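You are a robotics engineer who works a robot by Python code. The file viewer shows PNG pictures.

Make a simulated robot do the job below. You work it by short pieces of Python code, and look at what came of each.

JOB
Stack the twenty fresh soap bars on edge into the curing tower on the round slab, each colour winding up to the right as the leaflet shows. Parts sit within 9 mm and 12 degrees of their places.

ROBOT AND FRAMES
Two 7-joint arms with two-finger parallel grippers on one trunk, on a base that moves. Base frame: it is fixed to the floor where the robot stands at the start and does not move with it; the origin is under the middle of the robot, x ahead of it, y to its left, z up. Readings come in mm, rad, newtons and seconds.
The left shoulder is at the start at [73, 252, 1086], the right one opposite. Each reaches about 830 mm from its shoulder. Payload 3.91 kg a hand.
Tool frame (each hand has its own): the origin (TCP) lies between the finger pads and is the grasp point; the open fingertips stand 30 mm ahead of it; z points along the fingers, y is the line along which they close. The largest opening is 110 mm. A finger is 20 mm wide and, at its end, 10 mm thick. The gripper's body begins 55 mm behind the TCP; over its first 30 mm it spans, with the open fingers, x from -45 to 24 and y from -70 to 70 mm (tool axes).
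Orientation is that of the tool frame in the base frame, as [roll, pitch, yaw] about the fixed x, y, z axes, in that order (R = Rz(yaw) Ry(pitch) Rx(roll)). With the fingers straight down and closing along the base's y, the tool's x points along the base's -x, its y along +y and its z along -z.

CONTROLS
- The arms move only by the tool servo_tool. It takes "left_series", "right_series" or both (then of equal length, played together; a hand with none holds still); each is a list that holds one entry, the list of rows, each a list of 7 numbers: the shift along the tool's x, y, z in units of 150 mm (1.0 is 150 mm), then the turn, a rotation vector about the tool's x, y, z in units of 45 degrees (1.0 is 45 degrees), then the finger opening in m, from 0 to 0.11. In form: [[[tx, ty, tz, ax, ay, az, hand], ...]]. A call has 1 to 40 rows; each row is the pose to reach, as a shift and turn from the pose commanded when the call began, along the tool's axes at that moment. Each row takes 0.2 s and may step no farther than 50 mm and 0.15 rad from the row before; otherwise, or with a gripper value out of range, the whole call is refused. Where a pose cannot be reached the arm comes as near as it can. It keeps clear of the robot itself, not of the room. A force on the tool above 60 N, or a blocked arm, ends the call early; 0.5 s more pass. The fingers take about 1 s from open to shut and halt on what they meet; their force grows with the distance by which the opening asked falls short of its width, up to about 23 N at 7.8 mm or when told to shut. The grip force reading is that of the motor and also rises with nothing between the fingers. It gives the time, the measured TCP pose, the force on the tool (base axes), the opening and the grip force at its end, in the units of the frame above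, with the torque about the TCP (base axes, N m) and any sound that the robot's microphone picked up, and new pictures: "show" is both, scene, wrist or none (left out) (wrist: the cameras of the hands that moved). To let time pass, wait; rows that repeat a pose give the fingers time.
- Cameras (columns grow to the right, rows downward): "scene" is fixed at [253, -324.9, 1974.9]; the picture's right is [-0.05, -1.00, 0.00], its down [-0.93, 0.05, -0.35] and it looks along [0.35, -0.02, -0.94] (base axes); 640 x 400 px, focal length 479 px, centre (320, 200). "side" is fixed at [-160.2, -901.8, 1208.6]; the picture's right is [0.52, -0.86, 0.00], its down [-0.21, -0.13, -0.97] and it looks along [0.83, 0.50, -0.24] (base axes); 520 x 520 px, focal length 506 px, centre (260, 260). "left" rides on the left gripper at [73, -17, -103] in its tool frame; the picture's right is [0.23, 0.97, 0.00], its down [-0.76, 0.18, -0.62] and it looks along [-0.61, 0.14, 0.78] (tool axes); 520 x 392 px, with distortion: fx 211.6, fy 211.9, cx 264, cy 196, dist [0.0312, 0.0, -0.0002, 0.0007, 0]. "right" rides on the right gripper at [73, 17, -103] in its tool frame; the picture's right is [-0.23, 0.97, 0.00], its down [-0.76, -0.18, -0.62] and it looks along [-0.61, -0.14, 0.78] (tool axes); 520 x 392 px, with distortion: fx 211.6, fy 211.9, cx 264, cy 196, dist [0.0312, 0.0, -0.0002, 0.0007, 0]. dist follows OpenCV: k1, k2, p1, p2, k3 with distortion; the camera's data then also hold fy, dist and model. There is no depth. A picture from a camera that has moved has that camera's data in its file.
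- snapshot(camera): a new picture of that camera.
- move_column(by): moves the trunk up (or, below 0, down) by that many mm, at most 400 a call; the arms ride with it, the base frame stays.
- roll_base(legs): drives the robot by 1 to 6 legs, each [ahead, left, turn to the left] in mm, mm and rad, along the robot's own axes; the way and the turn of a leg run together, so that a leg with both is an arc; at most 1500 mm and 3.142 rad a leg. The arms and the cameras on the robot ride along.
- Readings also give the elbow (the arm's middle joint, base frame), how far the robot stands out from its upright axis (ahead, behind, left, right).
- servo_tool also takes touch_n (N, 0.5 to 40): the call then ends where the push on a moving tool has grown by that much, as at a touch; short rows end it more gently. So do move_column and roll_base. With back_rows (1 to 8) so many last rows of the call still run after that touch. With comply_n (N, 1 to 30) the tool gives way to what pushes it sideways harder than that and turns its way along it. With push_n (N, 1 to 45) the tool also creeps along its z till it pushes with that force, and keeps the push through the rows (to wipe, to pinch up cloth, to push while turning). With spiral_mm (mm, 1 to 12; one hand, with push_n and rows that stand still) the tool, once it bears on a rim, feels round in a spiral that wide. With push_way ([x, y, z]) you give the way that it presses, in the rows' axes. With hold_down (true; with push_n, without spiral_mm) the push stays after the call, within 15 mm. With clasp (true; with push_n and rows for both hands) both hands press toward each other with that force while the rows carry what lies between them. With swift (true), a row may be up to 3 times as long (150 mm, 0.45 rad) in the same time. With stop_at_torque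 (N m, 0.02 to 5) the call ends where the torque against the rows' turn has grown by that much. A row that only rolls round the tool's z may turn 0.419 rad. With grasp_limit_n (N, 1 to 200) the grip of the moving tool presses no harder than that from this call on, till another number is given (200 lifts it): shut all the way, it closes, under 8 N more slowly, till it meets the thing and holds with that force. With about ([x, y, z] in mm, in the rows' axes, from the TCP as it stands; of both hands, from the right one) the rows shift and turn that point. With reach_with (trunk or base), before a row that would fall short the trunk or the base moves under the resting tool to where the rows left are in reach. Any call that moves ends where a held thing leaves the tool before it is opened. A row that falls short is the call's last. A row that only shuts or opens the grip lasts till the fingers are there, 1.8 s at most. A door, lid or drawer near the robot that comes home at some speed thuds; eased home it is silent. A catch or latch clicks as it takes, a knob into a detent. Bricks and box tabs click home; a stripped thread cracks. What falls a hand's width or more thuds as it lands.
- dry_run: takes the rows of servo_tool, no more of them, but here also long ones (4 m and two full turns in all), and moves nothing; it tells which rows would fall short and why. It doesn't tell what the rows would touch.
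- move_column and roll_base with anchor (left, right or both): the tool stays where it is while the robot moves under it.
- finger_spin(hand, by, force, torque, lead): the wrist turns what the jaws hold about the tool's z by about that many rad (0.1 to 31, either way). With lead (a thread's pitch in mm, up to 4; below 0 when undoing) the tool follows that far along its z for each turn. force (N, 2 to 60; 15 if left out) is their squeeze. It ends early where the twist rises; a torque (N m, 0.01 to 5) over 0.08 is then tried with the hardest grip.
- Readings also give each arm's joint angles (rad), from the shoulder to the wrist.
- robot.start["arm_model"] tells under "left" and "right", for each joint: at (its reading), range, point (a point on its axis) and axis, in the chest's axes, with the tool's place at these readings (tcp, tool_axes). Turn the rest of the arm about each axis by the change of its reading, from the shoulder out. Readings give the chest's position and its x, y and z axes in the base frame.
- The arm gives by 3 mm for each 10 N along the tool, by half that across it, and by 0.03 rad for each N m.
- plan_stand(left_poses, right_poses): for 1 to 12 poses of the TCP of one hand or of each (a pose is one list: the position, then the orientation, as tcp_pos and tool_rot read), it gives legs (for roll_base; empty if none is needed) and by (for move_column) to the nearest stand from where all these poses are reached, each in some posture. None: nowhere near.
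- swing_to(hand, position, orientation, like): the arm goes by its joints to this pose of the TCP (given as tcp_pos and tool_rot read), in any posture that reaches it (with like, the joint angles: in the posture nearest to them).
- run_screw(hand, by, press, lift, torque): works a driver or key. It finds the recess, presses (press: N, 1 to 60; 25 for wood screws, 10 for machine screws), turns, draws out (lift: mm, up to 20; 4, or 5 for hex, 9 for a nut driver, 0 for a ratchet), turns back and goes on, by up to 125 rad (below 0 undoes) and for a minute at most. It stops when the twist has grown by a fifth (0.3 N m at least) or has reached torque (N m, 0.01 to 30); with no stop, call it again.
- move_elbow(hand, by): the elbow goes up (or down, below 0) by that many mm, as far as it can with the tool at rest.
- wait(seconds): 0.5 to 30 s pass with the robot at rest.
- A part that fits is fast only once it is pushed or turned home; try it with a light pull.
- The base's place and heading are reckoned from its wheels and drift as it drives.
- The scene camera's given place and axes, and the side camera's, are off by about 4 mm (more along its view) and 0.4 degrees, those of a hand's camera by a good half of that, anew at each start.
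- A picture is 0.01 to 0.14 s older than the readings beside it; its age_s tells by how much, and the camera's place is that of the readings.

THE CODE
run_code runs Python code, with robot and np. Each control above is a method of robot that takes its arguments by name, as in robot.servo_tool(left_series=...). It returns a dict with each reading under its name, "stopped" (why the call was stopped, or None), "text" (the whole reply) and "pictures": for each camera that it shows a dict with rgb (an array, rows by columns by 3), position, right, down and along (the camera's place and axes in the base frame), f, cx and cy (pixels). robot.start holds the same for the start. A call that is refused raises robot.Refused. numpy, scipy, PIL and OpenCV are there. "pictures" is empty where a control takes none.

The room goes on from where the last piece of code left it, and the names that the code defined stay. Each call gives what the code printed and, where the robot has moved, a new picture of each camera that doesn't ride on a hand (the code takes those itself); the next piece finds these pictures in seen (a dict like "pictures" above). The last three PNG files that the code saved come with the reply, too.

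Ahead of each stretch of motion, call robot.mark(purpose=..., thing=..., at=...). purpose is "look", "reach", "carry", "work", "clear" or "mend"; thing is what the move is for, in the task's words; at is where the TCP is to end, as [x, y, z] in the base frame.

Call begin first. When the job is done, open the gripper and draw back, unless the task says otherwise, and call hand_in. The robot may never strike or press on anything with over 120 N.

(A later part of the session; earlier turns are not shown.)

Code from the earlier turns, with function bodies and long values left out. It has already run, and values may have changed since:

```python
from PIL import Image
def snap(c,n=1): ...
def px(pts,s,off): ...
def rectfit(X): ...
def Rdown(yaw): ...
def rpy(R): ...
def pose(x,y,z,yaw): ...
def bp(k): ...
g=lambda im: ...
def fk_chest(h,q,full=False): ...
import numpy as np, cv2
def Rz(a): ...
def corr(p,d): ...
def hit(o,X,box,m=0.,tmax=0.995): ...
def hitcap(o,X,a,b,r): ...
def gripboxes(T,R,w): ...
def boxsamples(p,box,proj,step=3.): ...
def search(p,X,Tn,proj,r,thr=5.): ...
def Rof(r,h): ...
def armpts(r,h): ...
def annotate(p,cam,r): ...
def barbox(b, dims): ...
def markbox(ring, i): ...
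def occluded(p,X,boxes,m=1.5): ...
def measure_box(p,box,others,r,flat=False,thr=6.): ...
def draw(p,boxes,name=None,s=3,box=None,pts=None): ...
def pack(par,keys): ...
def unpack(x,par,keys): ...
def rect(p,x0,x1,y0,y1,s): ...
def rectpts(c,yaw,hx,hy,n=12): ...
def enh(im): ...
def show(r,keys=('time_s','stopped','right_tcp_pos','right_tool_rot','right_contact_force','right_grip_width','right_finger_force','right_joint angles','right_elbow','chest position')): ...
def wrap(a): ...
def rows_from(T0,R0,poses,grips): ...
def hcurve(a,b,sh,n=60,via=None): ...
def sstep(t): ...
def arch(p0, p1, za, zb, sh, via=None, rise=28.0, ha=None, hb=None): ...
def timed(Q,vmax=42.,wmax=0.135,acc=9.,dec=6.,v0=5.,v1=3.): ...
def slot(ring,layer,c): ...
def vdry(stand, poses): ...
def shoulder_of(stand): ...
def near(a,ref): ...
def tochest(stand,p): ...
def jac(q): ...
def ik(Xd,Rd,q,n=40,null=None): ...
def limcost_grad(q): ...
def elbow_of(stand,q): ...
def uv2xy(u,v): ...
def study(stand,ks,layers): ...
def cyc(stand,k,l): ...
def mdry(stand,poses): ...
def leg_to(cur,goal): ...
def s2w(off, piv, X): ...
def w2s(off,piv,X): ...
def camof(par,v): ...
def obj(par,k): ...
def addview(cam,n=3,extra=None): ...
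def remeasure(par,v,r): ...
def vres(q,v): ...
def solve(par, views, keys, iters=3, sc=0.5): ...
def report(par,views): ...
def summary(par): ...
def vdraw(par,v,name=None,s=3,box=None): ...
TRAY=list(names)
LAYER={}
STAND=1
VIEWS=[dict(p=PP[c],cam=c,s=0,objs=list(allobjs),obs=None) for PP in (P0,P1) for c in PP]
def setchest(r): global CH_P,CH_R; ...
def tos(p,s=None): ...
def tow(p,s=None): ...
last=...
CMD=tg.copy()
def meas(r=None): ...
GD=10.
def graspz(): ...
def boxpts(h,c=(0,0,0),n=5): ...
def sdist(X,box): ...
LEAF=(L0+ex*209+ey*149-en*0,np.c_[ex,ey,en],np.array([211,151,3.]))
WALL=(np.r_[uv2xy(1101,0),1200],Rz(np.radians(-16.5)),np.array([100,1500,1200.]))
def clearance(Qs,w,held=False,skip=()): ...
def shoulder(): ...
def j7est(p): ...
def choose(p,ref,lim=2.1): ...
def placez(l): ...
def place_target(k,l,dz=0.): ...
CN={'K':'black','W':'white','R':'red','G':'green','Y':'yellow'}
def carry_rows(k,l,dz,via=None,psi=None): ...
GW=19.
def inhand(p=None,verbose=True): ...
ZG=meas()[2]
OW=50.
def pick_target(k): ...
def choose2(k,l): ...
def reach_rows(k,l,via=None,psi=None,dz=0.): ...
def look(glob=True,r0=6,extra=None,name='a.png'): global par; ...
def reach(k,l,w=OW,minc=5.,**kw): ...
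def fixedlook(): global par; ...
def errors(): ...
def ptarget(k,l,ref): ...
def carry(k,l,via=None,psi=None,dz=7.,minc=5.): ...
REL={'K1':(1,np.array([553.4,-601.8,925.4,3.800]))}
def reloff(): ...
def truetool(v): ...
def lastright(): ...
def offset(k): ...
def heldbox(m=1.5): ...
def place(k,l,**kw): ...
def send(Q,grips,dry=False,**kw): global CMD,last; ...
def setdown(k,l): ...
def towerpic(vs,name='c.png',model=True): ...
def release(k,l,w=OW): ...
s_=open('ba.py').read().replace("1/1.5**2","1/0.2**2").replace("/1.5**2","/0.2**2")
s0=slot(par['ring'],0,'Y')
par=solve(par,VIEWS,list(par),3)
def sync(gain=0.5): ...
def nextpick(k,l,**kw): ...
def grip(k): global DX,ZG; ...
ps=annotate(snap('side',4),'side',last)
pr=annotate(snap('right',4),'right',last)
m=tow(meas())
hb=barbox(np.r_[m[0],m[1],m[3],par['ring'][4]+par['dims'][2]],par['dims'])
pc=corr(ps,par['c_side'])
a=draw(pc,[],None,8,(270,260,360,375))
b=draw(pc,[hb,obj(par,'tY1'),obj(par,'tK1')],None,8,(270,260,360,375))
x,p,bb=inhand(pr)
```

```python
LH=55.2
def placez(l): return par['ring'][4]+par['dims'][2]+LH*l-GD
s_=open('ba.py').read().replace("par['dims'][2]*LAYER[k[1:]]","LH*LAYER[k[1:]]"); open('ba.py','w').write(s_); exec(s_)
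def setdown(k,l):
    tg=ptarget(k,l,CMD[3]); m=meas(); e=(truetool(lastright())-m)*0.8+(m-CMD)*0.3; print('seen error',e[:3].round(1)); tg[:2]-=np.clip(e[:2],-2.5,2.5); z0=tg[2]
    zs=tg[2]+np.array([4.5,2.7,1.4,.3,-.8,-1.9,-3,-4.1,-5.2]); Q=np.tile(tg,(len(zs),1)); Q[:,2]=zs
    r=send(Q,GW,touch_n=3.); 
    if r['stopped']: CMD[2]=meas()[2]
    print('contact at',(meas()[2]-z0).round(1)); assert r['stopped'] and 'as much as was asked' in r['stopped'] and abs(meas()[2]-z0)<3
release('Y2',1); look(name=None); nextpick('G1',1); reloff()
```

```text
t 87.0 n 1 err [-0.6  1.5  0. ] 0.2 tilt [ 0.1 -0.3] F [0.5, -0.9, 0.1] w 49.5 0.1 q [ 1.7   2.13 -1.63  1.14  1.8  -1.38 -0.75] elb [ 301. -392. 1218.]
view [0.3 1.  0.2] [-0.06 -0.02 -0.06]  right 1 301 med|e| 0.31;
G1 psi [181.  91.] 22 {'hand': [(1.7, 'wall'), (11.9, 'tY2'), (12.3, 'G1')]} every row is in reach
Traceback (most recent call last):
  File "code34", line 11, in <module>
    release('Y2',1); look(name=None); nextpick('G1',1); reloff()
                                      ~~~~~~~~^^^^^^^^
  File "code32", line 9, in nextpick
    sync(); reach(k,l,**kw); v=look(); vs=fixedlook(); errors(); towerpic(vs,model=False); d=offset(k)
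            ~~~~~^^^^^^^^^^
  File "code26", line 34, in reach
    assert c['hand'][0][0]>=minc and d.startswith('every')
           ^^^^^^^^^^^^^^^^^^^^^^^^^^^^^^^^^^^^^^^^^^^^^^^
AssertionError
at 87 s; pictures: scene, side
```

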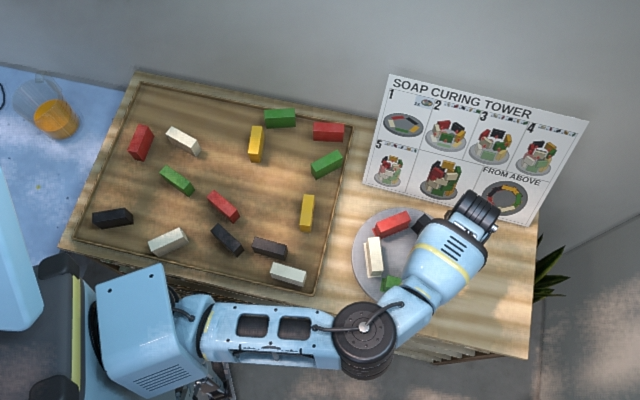

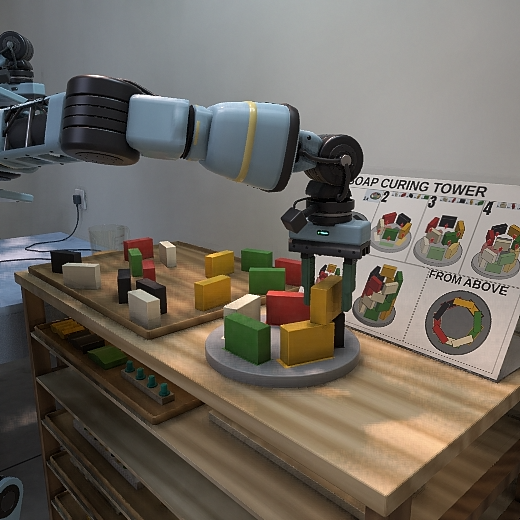

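```python
def clearance(Qs,w,held=False,skip=()):
    t=np.linspace(0,2*np.pi,16,endpoint=False)
    P=[boxpts(np.array([24,59,25.]),(0,0,-80)),boxpts(np.array([18,18,18.]),(75,17,-103),3)]+[np.c_[58*np.cos(t),58*np.sin(t),t*0+z] for z in(-140,-190,-235)]
    for s in(-1,1): P+=[boxpts(np.array([10,5,13.]),(0,s*(w/2+5),17),3),boxpts(np.array([11,8,29.]),(0,s*(w/2+8),-25),3)]
    P=np.vstack(P); Pb=boxpts(par['dims']/2,(0,0,par['dims'][2]/2-GD),7)
    obs={k:obj(par,k) for k in TRAY+['t'+k for k in LAYER] if k not in skip}; obs['leaf']=LEAF; obs['wall']=WALL
    Qs=np.array(Qs); t=np.linspace(0,len(Qs)-1,len(Qs)*2-1); Qi=np.c_[[np.interp(t,np.arange(len(Qs)),Qs[:,i]) for i in range(4)]].T
    Ws=[tow(q) for q in Qi]; out={}
    for nm,PP in [('hand',P)]+([('bar',Pb)] if held else []):
        X=np.vstack([q[:3]+PP@Rdown(q[3]).T for q in Ws])
        out[nm]=[(round(float(d),1),k) for d,k in sorted((sdist(X,b).min(),k) for k,b in obs.items())[:4]]
    return out
nextpick('G1',1); reloff()
```

```text
G1 psi [181.  91.] 22 {'hand': [(7.4, 'wall'), (11.6, 'tY2'), (12.3, 'G1'), (25.0, 'tY1')]} every row is in reach
 t 91.9 n 22 err [ 1.3 -0.5 -1.1] 0.1 tilt [-0.   0.2] F [0.0, -0.1, -0.3] w 49.5 0.0 q [ 1.42  1.12 -1.01  1.09  1.34 -1.54  1.76] elb [ 586. -296. 1115.]
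view [-0.4  1.3  1.3] [-0.07 -0.06 -0.08]  right 1 195 med|e| 0.34;
K1/1 tan 0.9 in -2.9 yaw 0.0 | Y1/1 tan 2.8 in 0.9 yaw 0.3 | G2/1 tan 2.1 in -1.0 yaw 0.1 | R1/1 tan -0.0 in 0.0 yaw -0.0 | W2/1 tan 0.6 in 1.8 yaw -0.5 | Y2/2 tan 1.0 in -0.0 yaw 0.0 | 
bar from tool [ 2.5 -0.1 -1.2] -0.3
K1 [-2.3 -1.3] Y1 [-3.6 -1.5] G2 [-1.4  1. ] R1 [0. 0.] W2 [-0.1  0.1] Y2 [-2.2 -1.3]
at 92 s; pictures: scene, side, a.png, c.png
```

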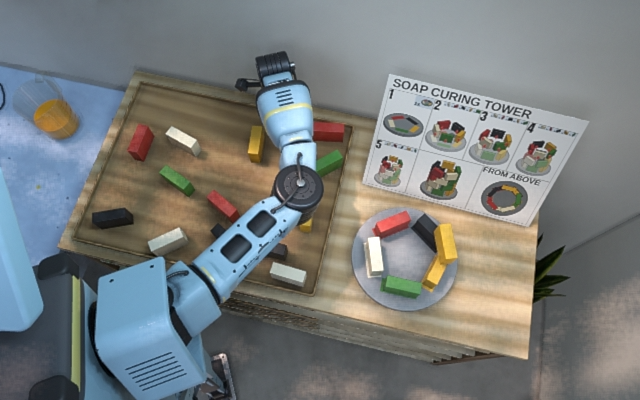

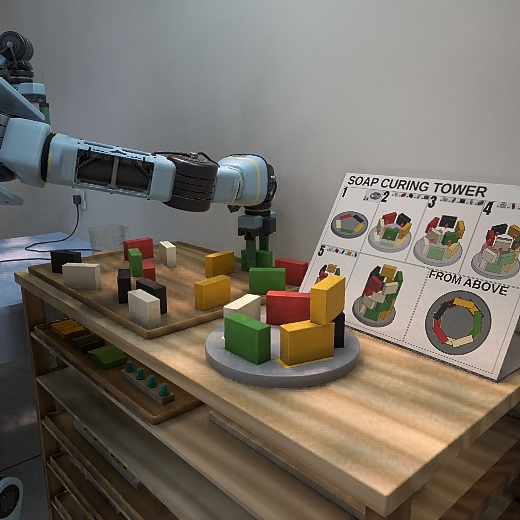

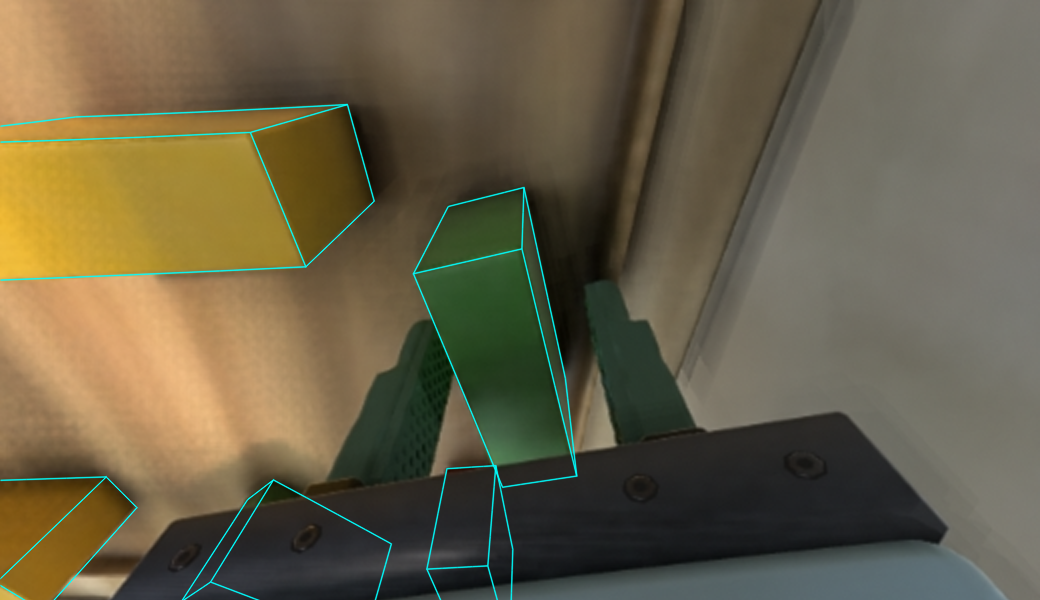

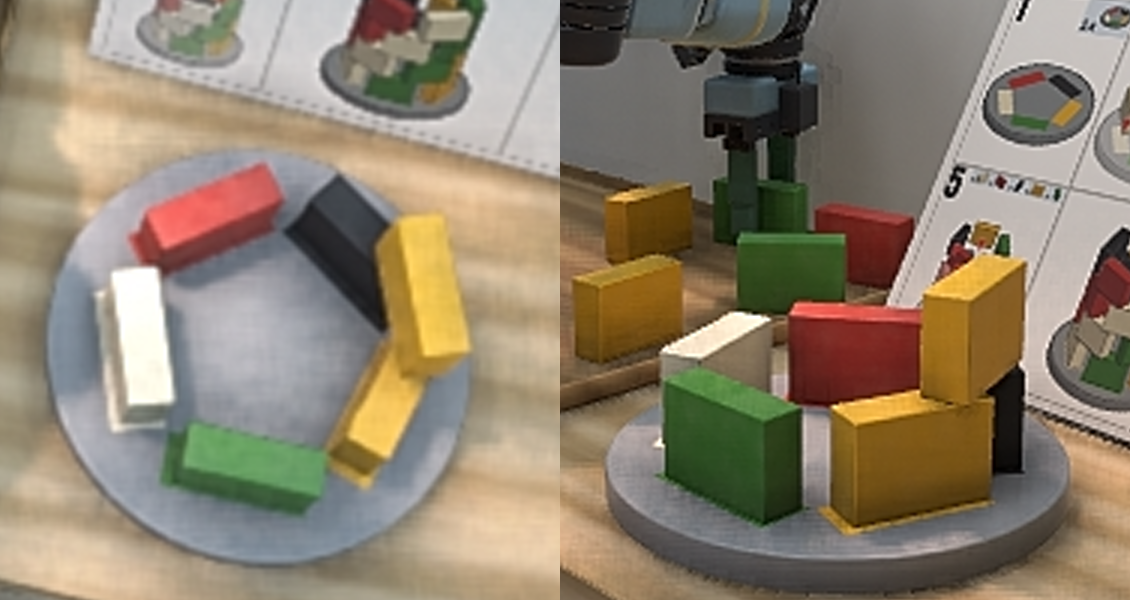

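```python
place('G1',1); release('G1',1); look(name=None); nextpick('K4',1)
```

```text
t 92.9 n 1 err [ 1.2 -0.4 -1.1] 0.1 tilt [-0.   0.2] F [0.1, -0.3, 0.6] w 25.8 17.9 q [ 1.42  1.12 -1.01  1.09  1.34 -1.54  1.76] elb [ 586. -296. 1115.]
G1 psi [ 91. 109.] 23 {'hand': [(6.8, 'wall'), (21.5, 'tY1'), (21.9, 'tG2'), (35.5, 'Y3')], 'bar': [(7.0, 'tG2'), (7.0, 'tY1'), (11.6, 'tY2'), (23.4, 'Y3')]} every row is in reach
 t 98.0 n 23 err [ 0.7 -1.5 -1.4] -0.4 tilt [-0.3  0.1] F [0.4, -0.2, -0.8] w 25.8 18.2 q [ 1.74  2.4  -1.64  1.49  1.74 -1.38  0.6 ] elb [ 212. -362. 1227.]
view [ 0.   1.6 -0. ] [-0.06 -0.02  0.17]  right 1 201 med|e| 0.16;
seen error [ 0.3 -1.5  0.4]
 t 99.5 n 9 err [ 1.4 -0.8  5.2] 0.0 tilt [-0.2  0. ] F [-0.2, 0.4, -0.2] w 25.8 18.0 q [ 1.75  2.41 -1.66  1.5   1.73 -1.37  0.6 ] elb [ 214. -363. 1227.]
   ['stopped in row 5 (right hand): the force']
contact at -0.0
 t 100.0 n 1 err [ 1.6 -0.7  0.8] -0.1 tilt [-0.1  0.1] F [0.1, 0.2, -0.5] w 49.6 0.1 q [ 1.75  2.41 -1.66  1.5   1.73 -1.37  0.6 ] elb [ 211. -364. 1226.]
view [-0.6  0.9  0.4] [ 0.03 -0.06  0.16]  right 1 283 med|e| 0.21;
K4 psi [109. 277.] 32 {'hand': [(11.8, 'tG1'), (12.3, 'K4'), (24.4, 'tG2'), (25.6, 'tY1')]} every row is in reach
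 t 106.9 n 32 err [-1.1 -0.4 -0.2] 0.1 tilt [-0.   0.3] F [-0.2, -0.3, -0.1] w 49.6 0.0 q [ 1.52  0.65 -1.38  2.12  1.25 -1.68  0.02] elb [ 656. -160. 1075.]
view [ 1.1  0.6 -0. ] [ 0.08  0.   -0.03]  right 1 92 med|e| 0.26;
K1/1 tan 0.9 in -2.9 yaw 0.0 | Y1/1 tan 2.8 in 0.9 yaw 0.2 | G2/1 tan 2.1 in -1.0 yaw 0.1 | R1/1 tan 0.1 in -0.0 yaw -0.1 | W2/1 tan 0.6 in 1.9 yaw -0.5 | Y2/2 tan 1.0 in -0.1 yaw 0.1 | G1/2 tan 1.7 in 0.1 yaw -0.0 | 
bar from tool [ 0.4 -2.3  0.1] -0.2
at 107 s; pictures: scene, side, b.png, a.png, c.png
```

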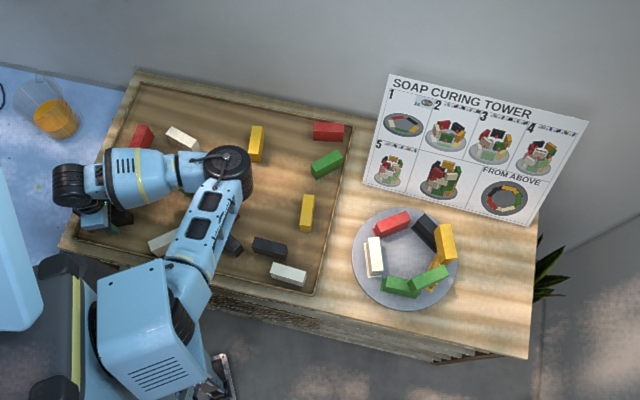

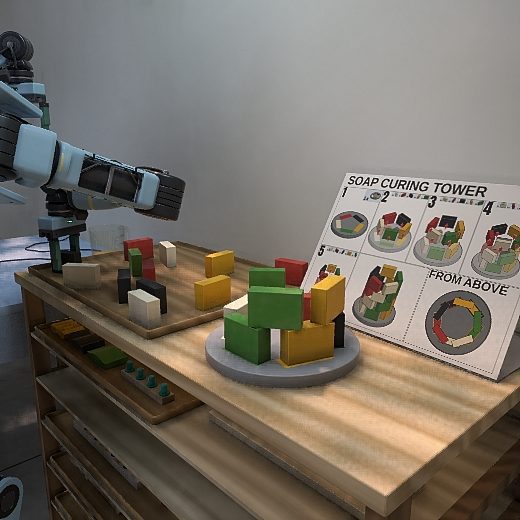

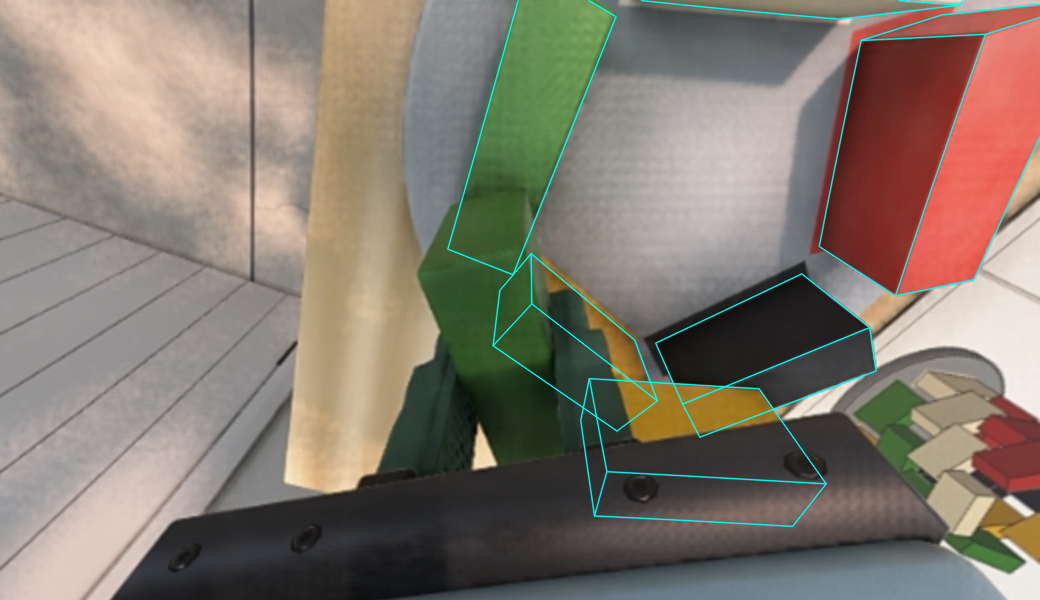

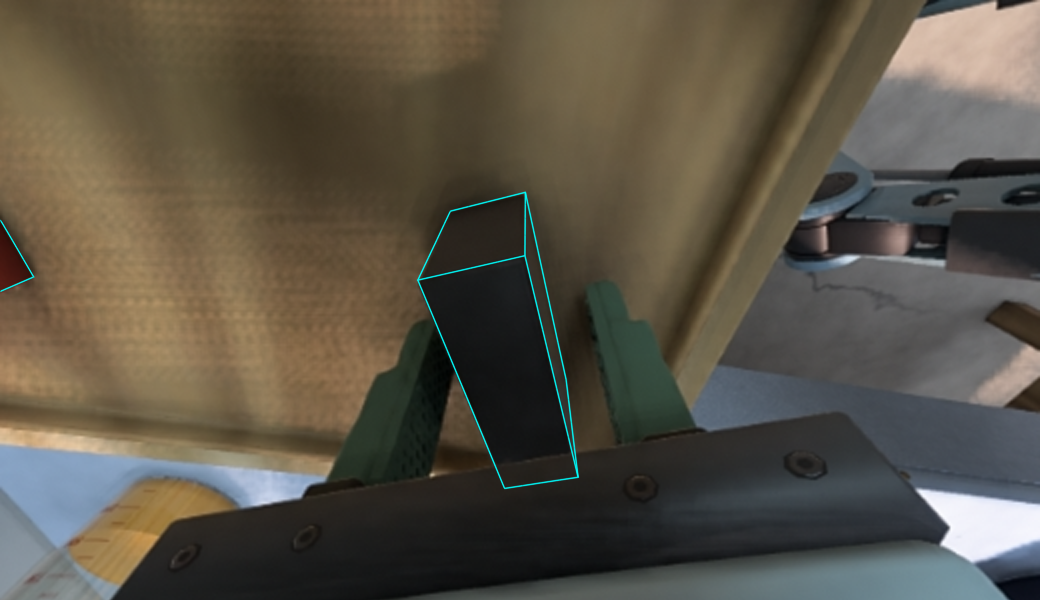

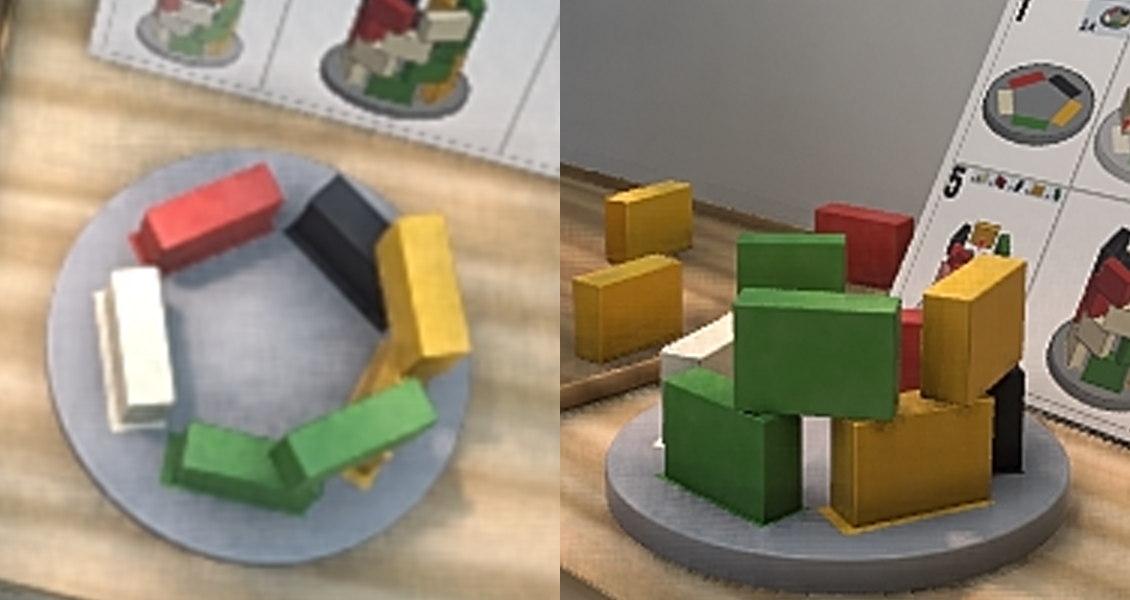

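```python
place('K4',1); release('K4',1); look(name=None); nextpick('R3',1)
```

```text
t 107.4 n 1 err [-1.2 -0.3 -0.2] 0.1 tilt [-0.   0.3] F [-0.6, -0.1, 0.1] w 25.7 16.2 q [ 1.52  0.65 -1.38  2.12  1.25 -1.68  0.02] elb [ 656. -160. 1075.]
K4 psi [277. 253.] 27 {'hand': [(22.6, 'tK1'), (22.7, 'tR1'), (37.9, 'tY2'), (58.2, 'G4')], 'bar': [(7.9, 'tK1'), (7.9, 'tR1'), (12.1, 'tY2'), (42.4, 'G4')]} every row is in reach
 t 113.3 n 27 err [-0.7  0.6 -0.4] -0.1 tilt [ 0.3 -0.3] F [-0.2, 0.5, -1.2] w 25.7 18.7 q [ 1.74  2.07 -1.54  1.31  1.7  -1.44 -1.74] elb [ 322. -395. 1211.]
view [2.4 1.4 0.9] [-0.01 -0.06  0.01]  right 1 185 med|e| 0.23;
seen error [-1.1  2.3  0. ]
 t 115.0 n 9 err [-0.6 -0.5  5.9] -0.0 tilt [ 0.2 -0.2] F [-0.2, 0.2, -0.3] w 25.7 18.4 q [ 1.75  2.06 -1.57  1.29  1.71 -1.43 -1.76] elb [ 325. -395. 1212.]
   ['stopped in row 6 (right hand): the force']
contact at 0.7
 t 115.6 n 1 err [-0.7 -0.5  0. ] -0.2 tilt [ 0.2 -0.1] F [-0.4, 0.3, 0.8] w 49.4 0.0 q [ 1.75  2.06 -1.57  1.29  1.71 -1.43 -1.76] elb [ 325. -395. 1212.]
view [ 1.8 -0.   1.3] [-0.03  0.02  0.09]  right 1 258 med|e| 0.17;
R3 psi [253. 162.] 26 {'hand': [(11.9, 'tK4'), (12.3, 'R3'), (25.4, 'tK1'), (27.3, 'tR1')]} every row is in reach
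 t 121.2 n 26 err [ 0.4  0.1 -0. ] 0.5 tilt [ 0.1 -0. ] F [-0.8, -0.4, 0.1] w 49.4 0.2 q [ 1.59  0.65 -1.26  1.45  1.28 -1.62  1.35] elb [ 663. -157. 1096.]
view [-1.2  0.4  0.6] [ 0.01 -0.03 -0.01]  right 1 180 med|e| 0.24;
K1/1 tan 0.9 in -2.9 yaw 0.0 | Y1/1 tan 2.8 in 0.9 yaw 0.2 | G2/1 tan 2.2 in -1.0 yaw 0.0 | R1/1 tan 0.1 in -0.1 yaw -0.1 | W2/1 tan 0.5 in 1.8 yaw -0.5 | Y2/2 tan 1.4 in -0.2 yaw 0.1 | G1/2 tan 2.0 in -0.0 yaw 0.0 | K4/2 tan -1.7 in -1.2 yaw -0.4 | 
bar from tool [ 0.8  1.3 -0.2] -0.3
at 121 s; pictures: scene, side, b.png, a.png, c.png
```

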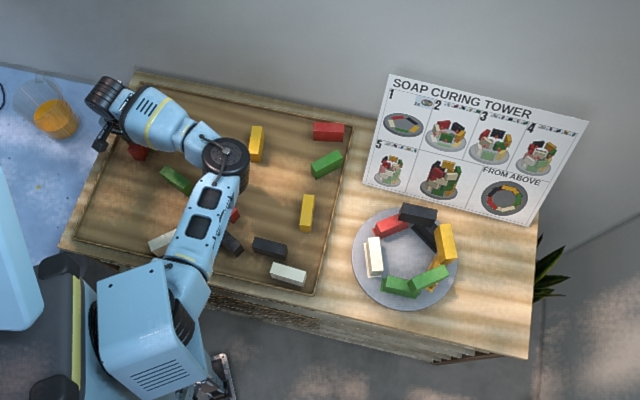

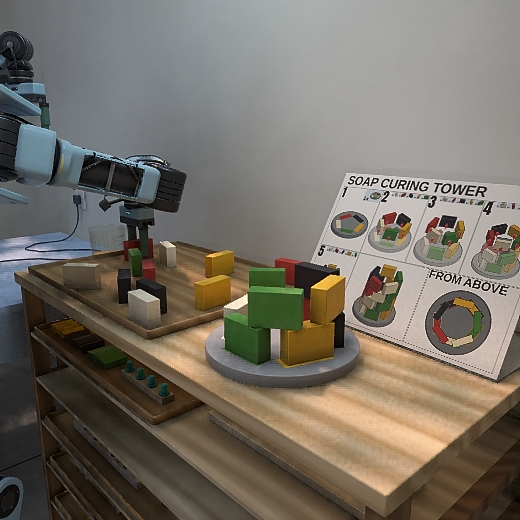

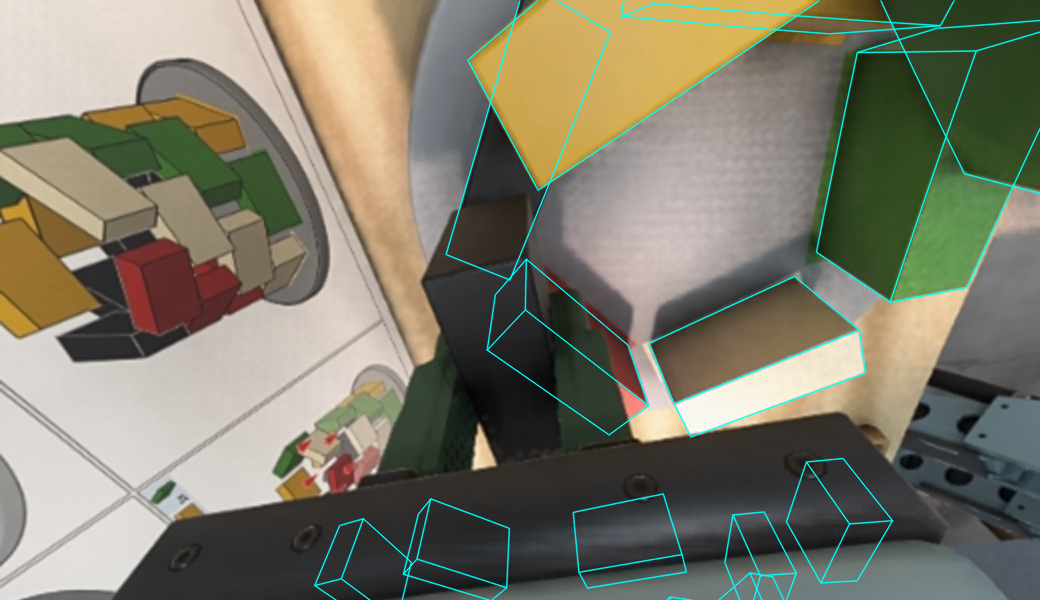

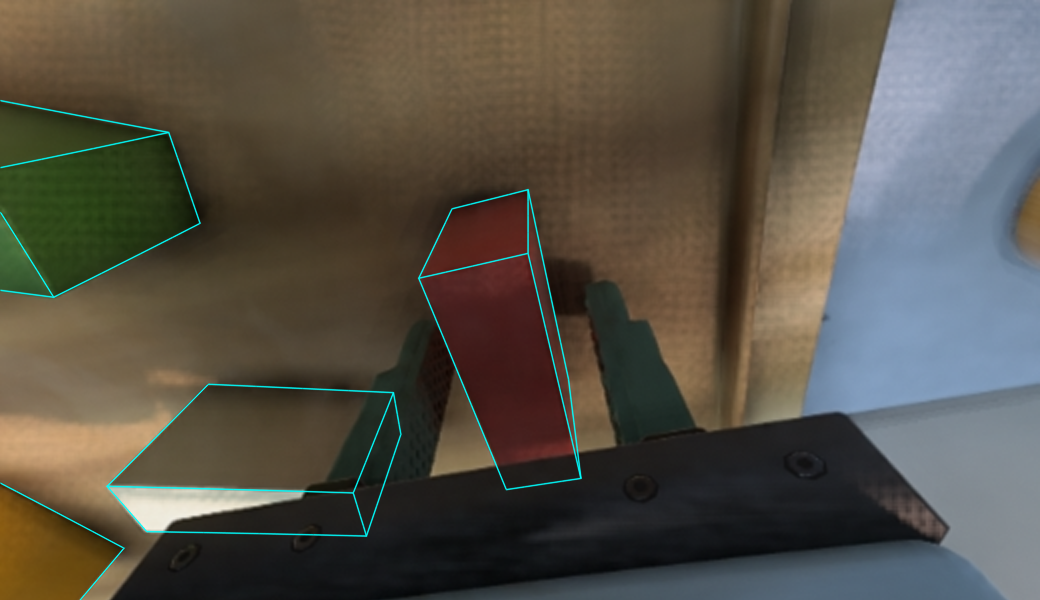

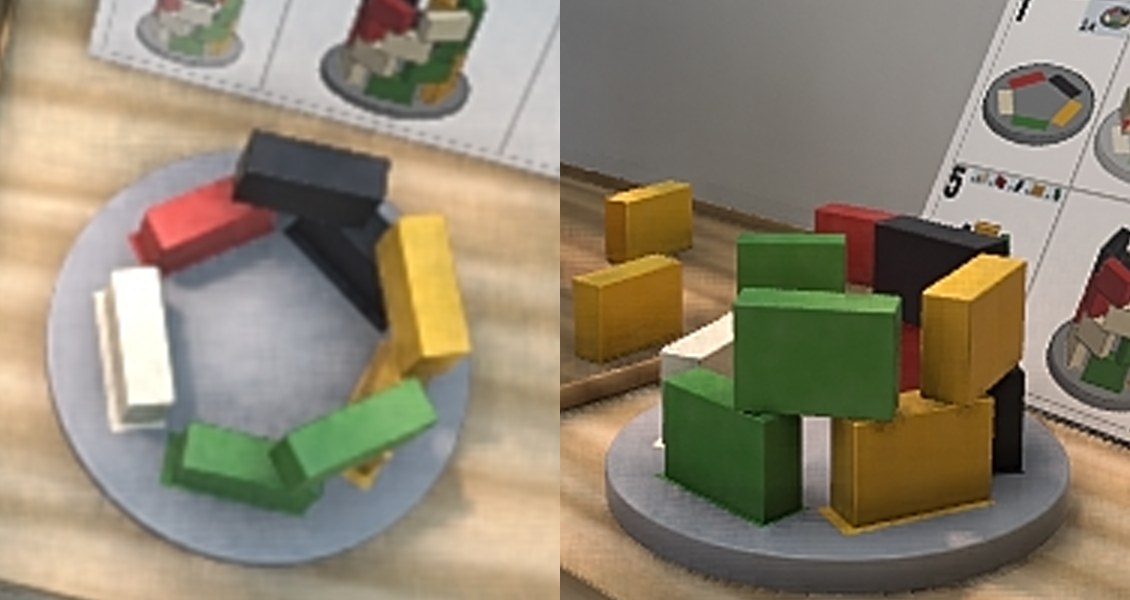

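```python
place('R3',1); release('R3',1); look(name=None); nextpick('W1',1)
```

```text
t 122.3 n 1 err [ 0.5  0.  -0. ] -0.2 tilt [ 0.1 -0. ] F [0.0, -0.9, 0.5] w 25.6 18.6 q [ 1.59  0.65 -1.26  1.45  1.27 -1.62  1.36] elb [ 664. -160. 1093.]
R3 psi [162. 145.] 25 {'hand': [(22.6, 'tW2'), (22.7, 'tR1'), (38.6, 'W1'), (39.0, 'tK4')], 'bar': [(8.0, 'tR1'), (8.0, 'tW2'), (14.3, 'tK4'), (31.2, 'W1')]} every row is in reach
 t 127.8 n 25 err [ 1.   0.7 -0.2] -0.2 tilt [0.1 0. ] F [0.6, -0.3, -0.9] w 25.6 18.8 q [ 1.76  2.25 -1.56  1.75  1.66 -1.42  0.39] elb [ 261. -384. 1218.]
view [-0.2  0.2  0.2] [ 0.06 -0.1   0.02]  right 1 413 med|e| 0.20;
seen error [ 0.1 -0.1 -0.1]
 t 129.8 n 9 err [0.6 0.5 4.3] -0.1 tilt [ 0.1 -0.1] F [-0.1, -0.4, 0.7] w 25.6 18.5 q [ 1.76  2.25 -1.58  1.75  1.66 -1.4   0.39] elb [ 258. -382. 1220.]
   ['stopped in row 8 (right hand): the force']
contact at -0.9
 t 130.6 n 1 err [0.5 0.4 0. ] -0.2 tilt [ 0.1 -0.1] F [-0.1, 0.3, -1.0] w 49.7 0.0 q [ 1.76  2.25 -1.58  1.75  1.66 -1.4   0.39] elb [ 258. -382. 1220.]
view [0.2 1.  1.1] [ 0.03  0.02 -0.06]  right 1 491 med|e| 0.21;
W1 psi [145. 236.] 23 {'hand': [(11.2, 'tR3'), (12.3, 'W1'), (24.4, 'tR1'), (25.2, 'tW2')]} every row is in reach
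 t 135.5 n 23 err [ 0.  -0.3 -0.6] -0.3 tilt [-0.  -0.2] F [0.4, -0.1, -0.2] w 49.7 0.0 q [ 1.57  0.92 -1.29  1.58  1.35 -1.56 -0.05] elb [ 628. -236. 1110.]
view [ 0.5  0.4 -0.1] [-0.    0.06  0.02]  right 1 135 med|e| 0.30;
K1/1 tan 0.9 in -2.9 yaw 0.0 | Y1/1 tan 2.8 in 0.9 yaw 0.2 | G2/1 tan 2.2 in -0.9 yaw -0.0 | R1/1 tan 0.0 in -0.0 yaw -0.1 | W2/1 tan 0.3 in 1.9 yaw -0.4 | Y2/2 tan 1.5 in -0.2 yaw 0.1 | G1/2 tan 1.9 in -0.1 yaw 0.1 | K4/2 tan -1.8 in -1.3 yaw -0.4 | R3/2 tan -1.0 in 0.2 yaw 0.1 | 
bar from tool [ 0.2 -0.4 -0.2] 0.3
at 136 s; pictures: scene, side, b.png, a.png, c.png
```

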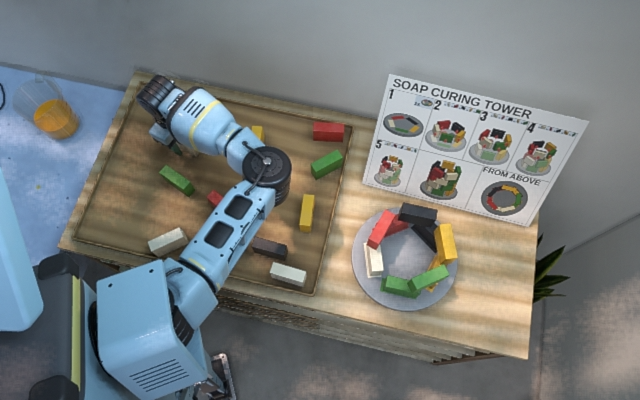

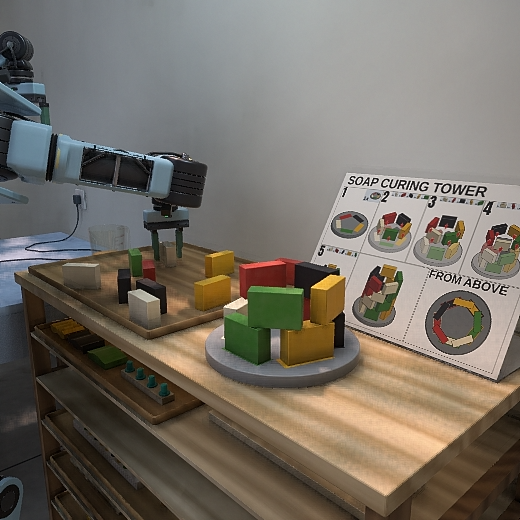

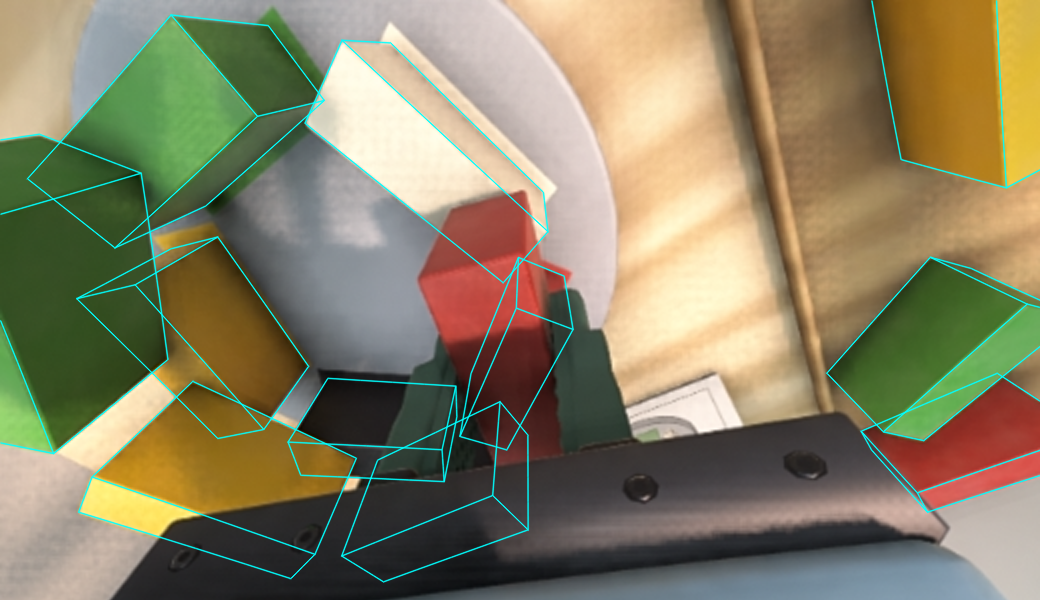

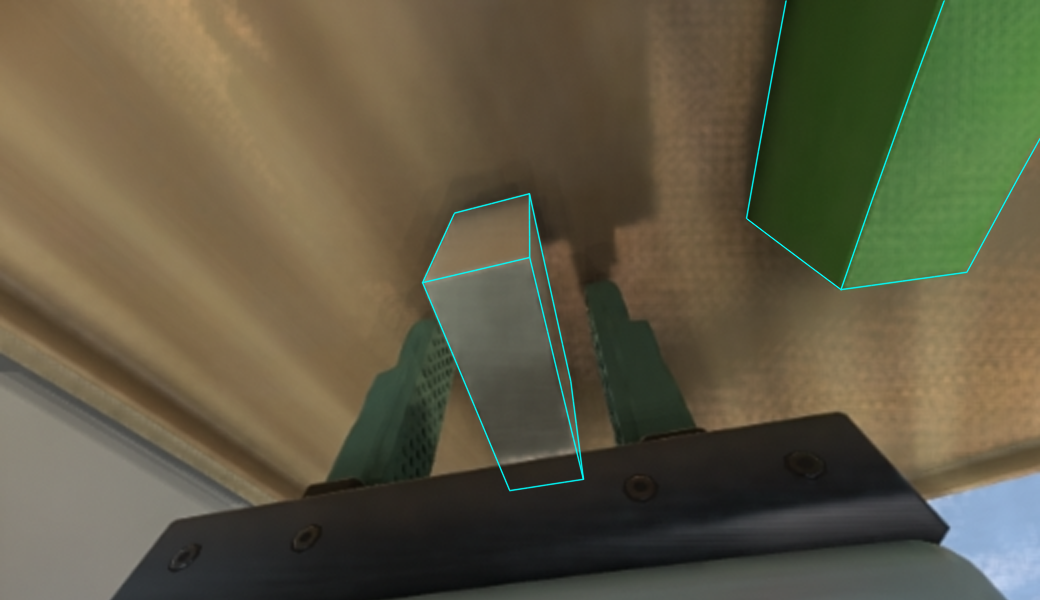

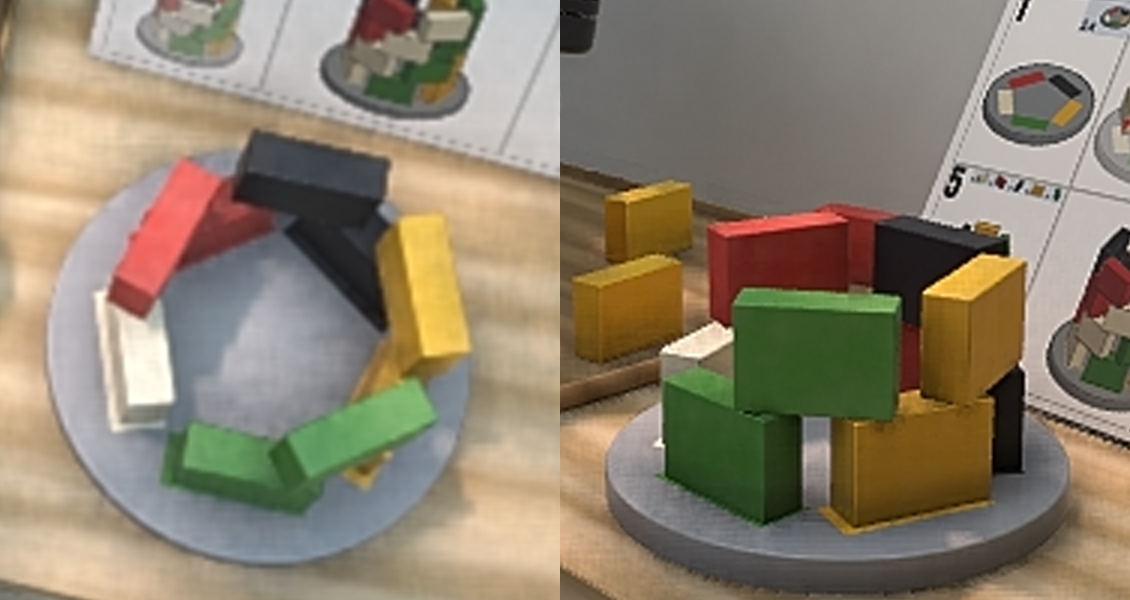

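```python
place('W1',1); release('W1',1); look(name=None); errors()
for via in [None,(680,-370),(700,-340)]:
    Q=reach_rows('R2',2,via=via); print(via,np.degrees([CMD[3],Q[-1,3]]),len(Q),clearance(Q,50))
```

```text
t 136.6 n 1 err [ 0.1 -0.3 -0.5] 0.3 tilt [-0.  -0.3] F [-0.2, 0.0, -0.7] w 25.6 18.5 q [ 1.57  0.92 -1.29  1.58  1.35 -1.56 -0.06] elb [ 628. -236. 1110.]
W1 psi [236. 217.] 24 {'hand': [(22.2, 'tW2'), (22.9, 'tG2'), (37.7, 'tR3'), (38.7, 'tG1')], 'bar': [(7.6, 'tG2'), (7.6, 'tW2'), (13.2, 'tR3'), (14.4, 'tG1')]} every row is in reach
 t 141.7 n 24 err [-0.7 -0.8  0.4] 0.2 tilt [ 0.1 -0. ] F [1.0, 0.3, -1.1] w 25.6 18.1 q [ 1.89  2.5  -1.6   1.88  1.6  -1.5  -0.99] elb [ 182. -347. 1200.]
view [ 1.   0.1 -0.2] [0.1  0.07 0.05]  right 1 326 med|e| 0.31;
seen error [-0.8  0.6  0.2]
 t 143.5 n 9 err [ 0.4 -1.3  5.7] 0.2 tilt [ 0.  -0.1] F [-0.2, 0.1, 0.3] w 25.6 18.4 q [ 1.89  2.5  -1.62  1.87  1.59 -1.48 -0.99] elb [ 183. -350. 1195.]
   ['stopped in row 6 (right hand): the force']
contact at 0.5
 t 144.1 n 1 err [ 0.4 -1.3  0. ] 0.2 tilt [ 0.  -0.1] F [0.0, -0.5, 0.6] w 49.3 0.0 q [ 1.89  2.5  -1.62  1.87  1.59 -1.48 -0.99] elb [ 184. -347. 1197.]
view [0.2 0.  0.1] [0.13 0.04 0.11]  right 1 403 med|e| 0.30;
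K1/1 tan 0.8 in -2.9 yaw 0.1 | Y1/1 tan 2.8 in 1.0 yaw 0.1 | G2/1 tan 2.2 in -0.9 yaw -0.0 | R1/1 tan 0.1 in -0.0 yaw -0.1 | W2/1 tan 0.3 in 1.9 yaw -0.4 | Y2/2 tan 1.4 in -0.2 yaw 0.1 | G1/2 tan 1.8 in -0.2 yaw 0.3 | K4/2 tan -1.8 in -1.3 yaw -0.4 | R3/2 tan -1.0 in 0.2 yaw 0.1 | W1/2 tan -0.4 in 2.0 yaw 0.3 | 
None [217.38 262.97] 19 {'hand': [(10.1, 'leaf'), (11.2, 'tW1'), (12.3, 'R2'), (18.1, 'wall')]}
(680, -370) [217.38 262.97] 19 {'hand': [(11.2, 'tW1'), (12.3, 'R2'), (16.1, 'leaf'), (18.1, 'wall')]}
(700, -340) [217.38 262.97] 19 {'hand': [(11.2, 'tW1'), (12.3, 'R2'), (16.1, 'leaf'), (18.1, 'wall')]}
at 144 s; pictures: scene, side, b.png
```

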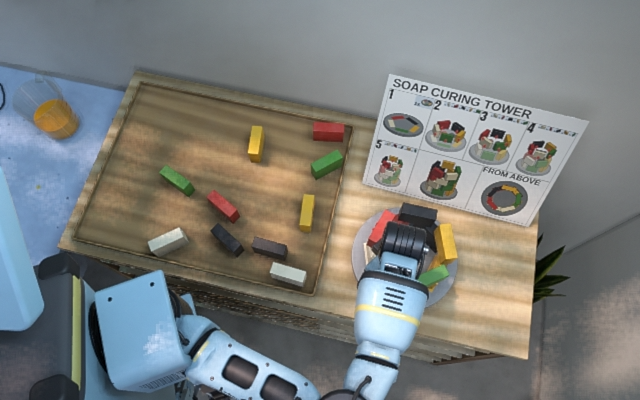

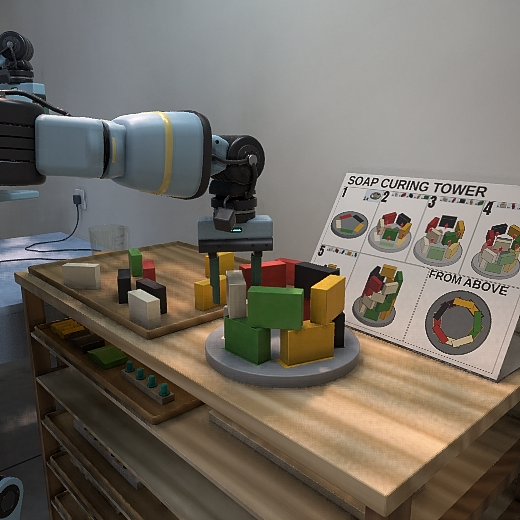

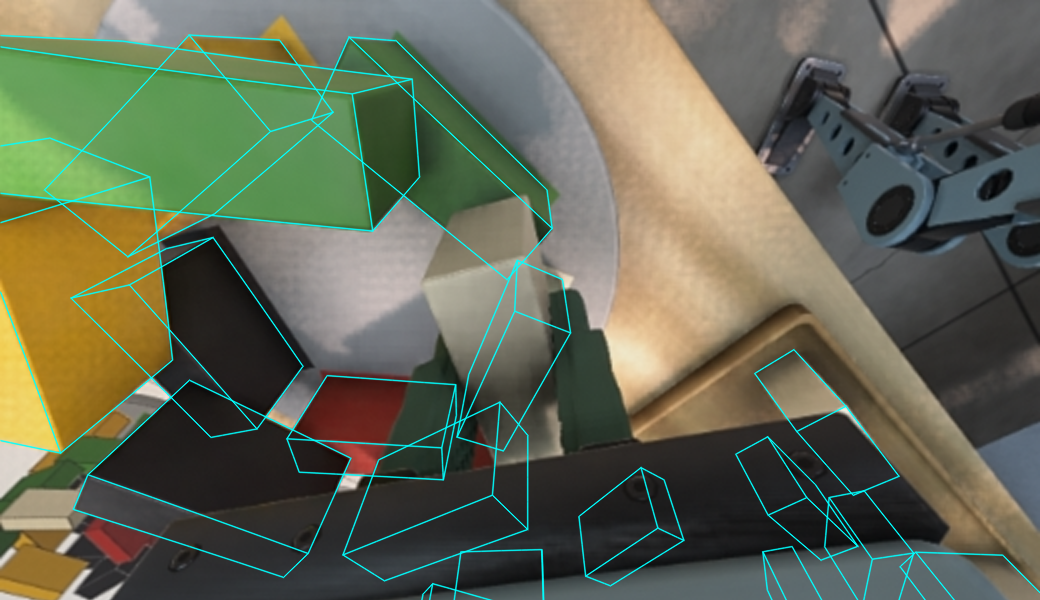

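```python
nextpick('R2',2,via=(680,-365),psi=np.radians(83.5))
```

```text
R2 psi [217.  83.] 26 {'hand': [(11.8, 'tW1'), (12.3, 'R2'), (18.1, 'wall'), (24.2, 'G3')]} every row is in reach
 t 149.5 n 26 err [ 1.4 -1.9 -1.1] -0.1 tilt [0.2 0. ] F [-0.3, -0.6, -0.5] w 49.3 0.1 q [ 1.48  1.33 -1.24  1.    1.55 -1.41  1.65] elb [ 542. -338. 1148.]
view [-0.5  1.1  1.5] [-0.14  0.01  0.03]  right 1 146 med|e| 0.22;
K1/1 tan 0.8 in -2.9 yaw 0.1 | Y1/1 tan 2.8 in 1.0 yaw 0.1 | G2/1 tan 2.2 in -0.9 yaw -0.0 | R1/1 tan 0.1 in -0.0 yaw -0.1 | W2/1 tan 0.3 in 1.9 yaw -0.4 | Y2/2 tan 1.5 in -0.2 yaw 0.1 | G1/2 tan 1.8 in -0.1 yaw 0.3 | K4/2 tan -1.8 in -1.3 yaw -0.5 | R3/2 tan -1.0 in 0.2 yaw 0.2 | W1/2 tan -0.5 in 2.0 yaw 0.5 | 
bar from tool [ 3.7 -0.7 -1.4] -0.0
at 150 s; pictures: scene, side, a.png, c.png
```

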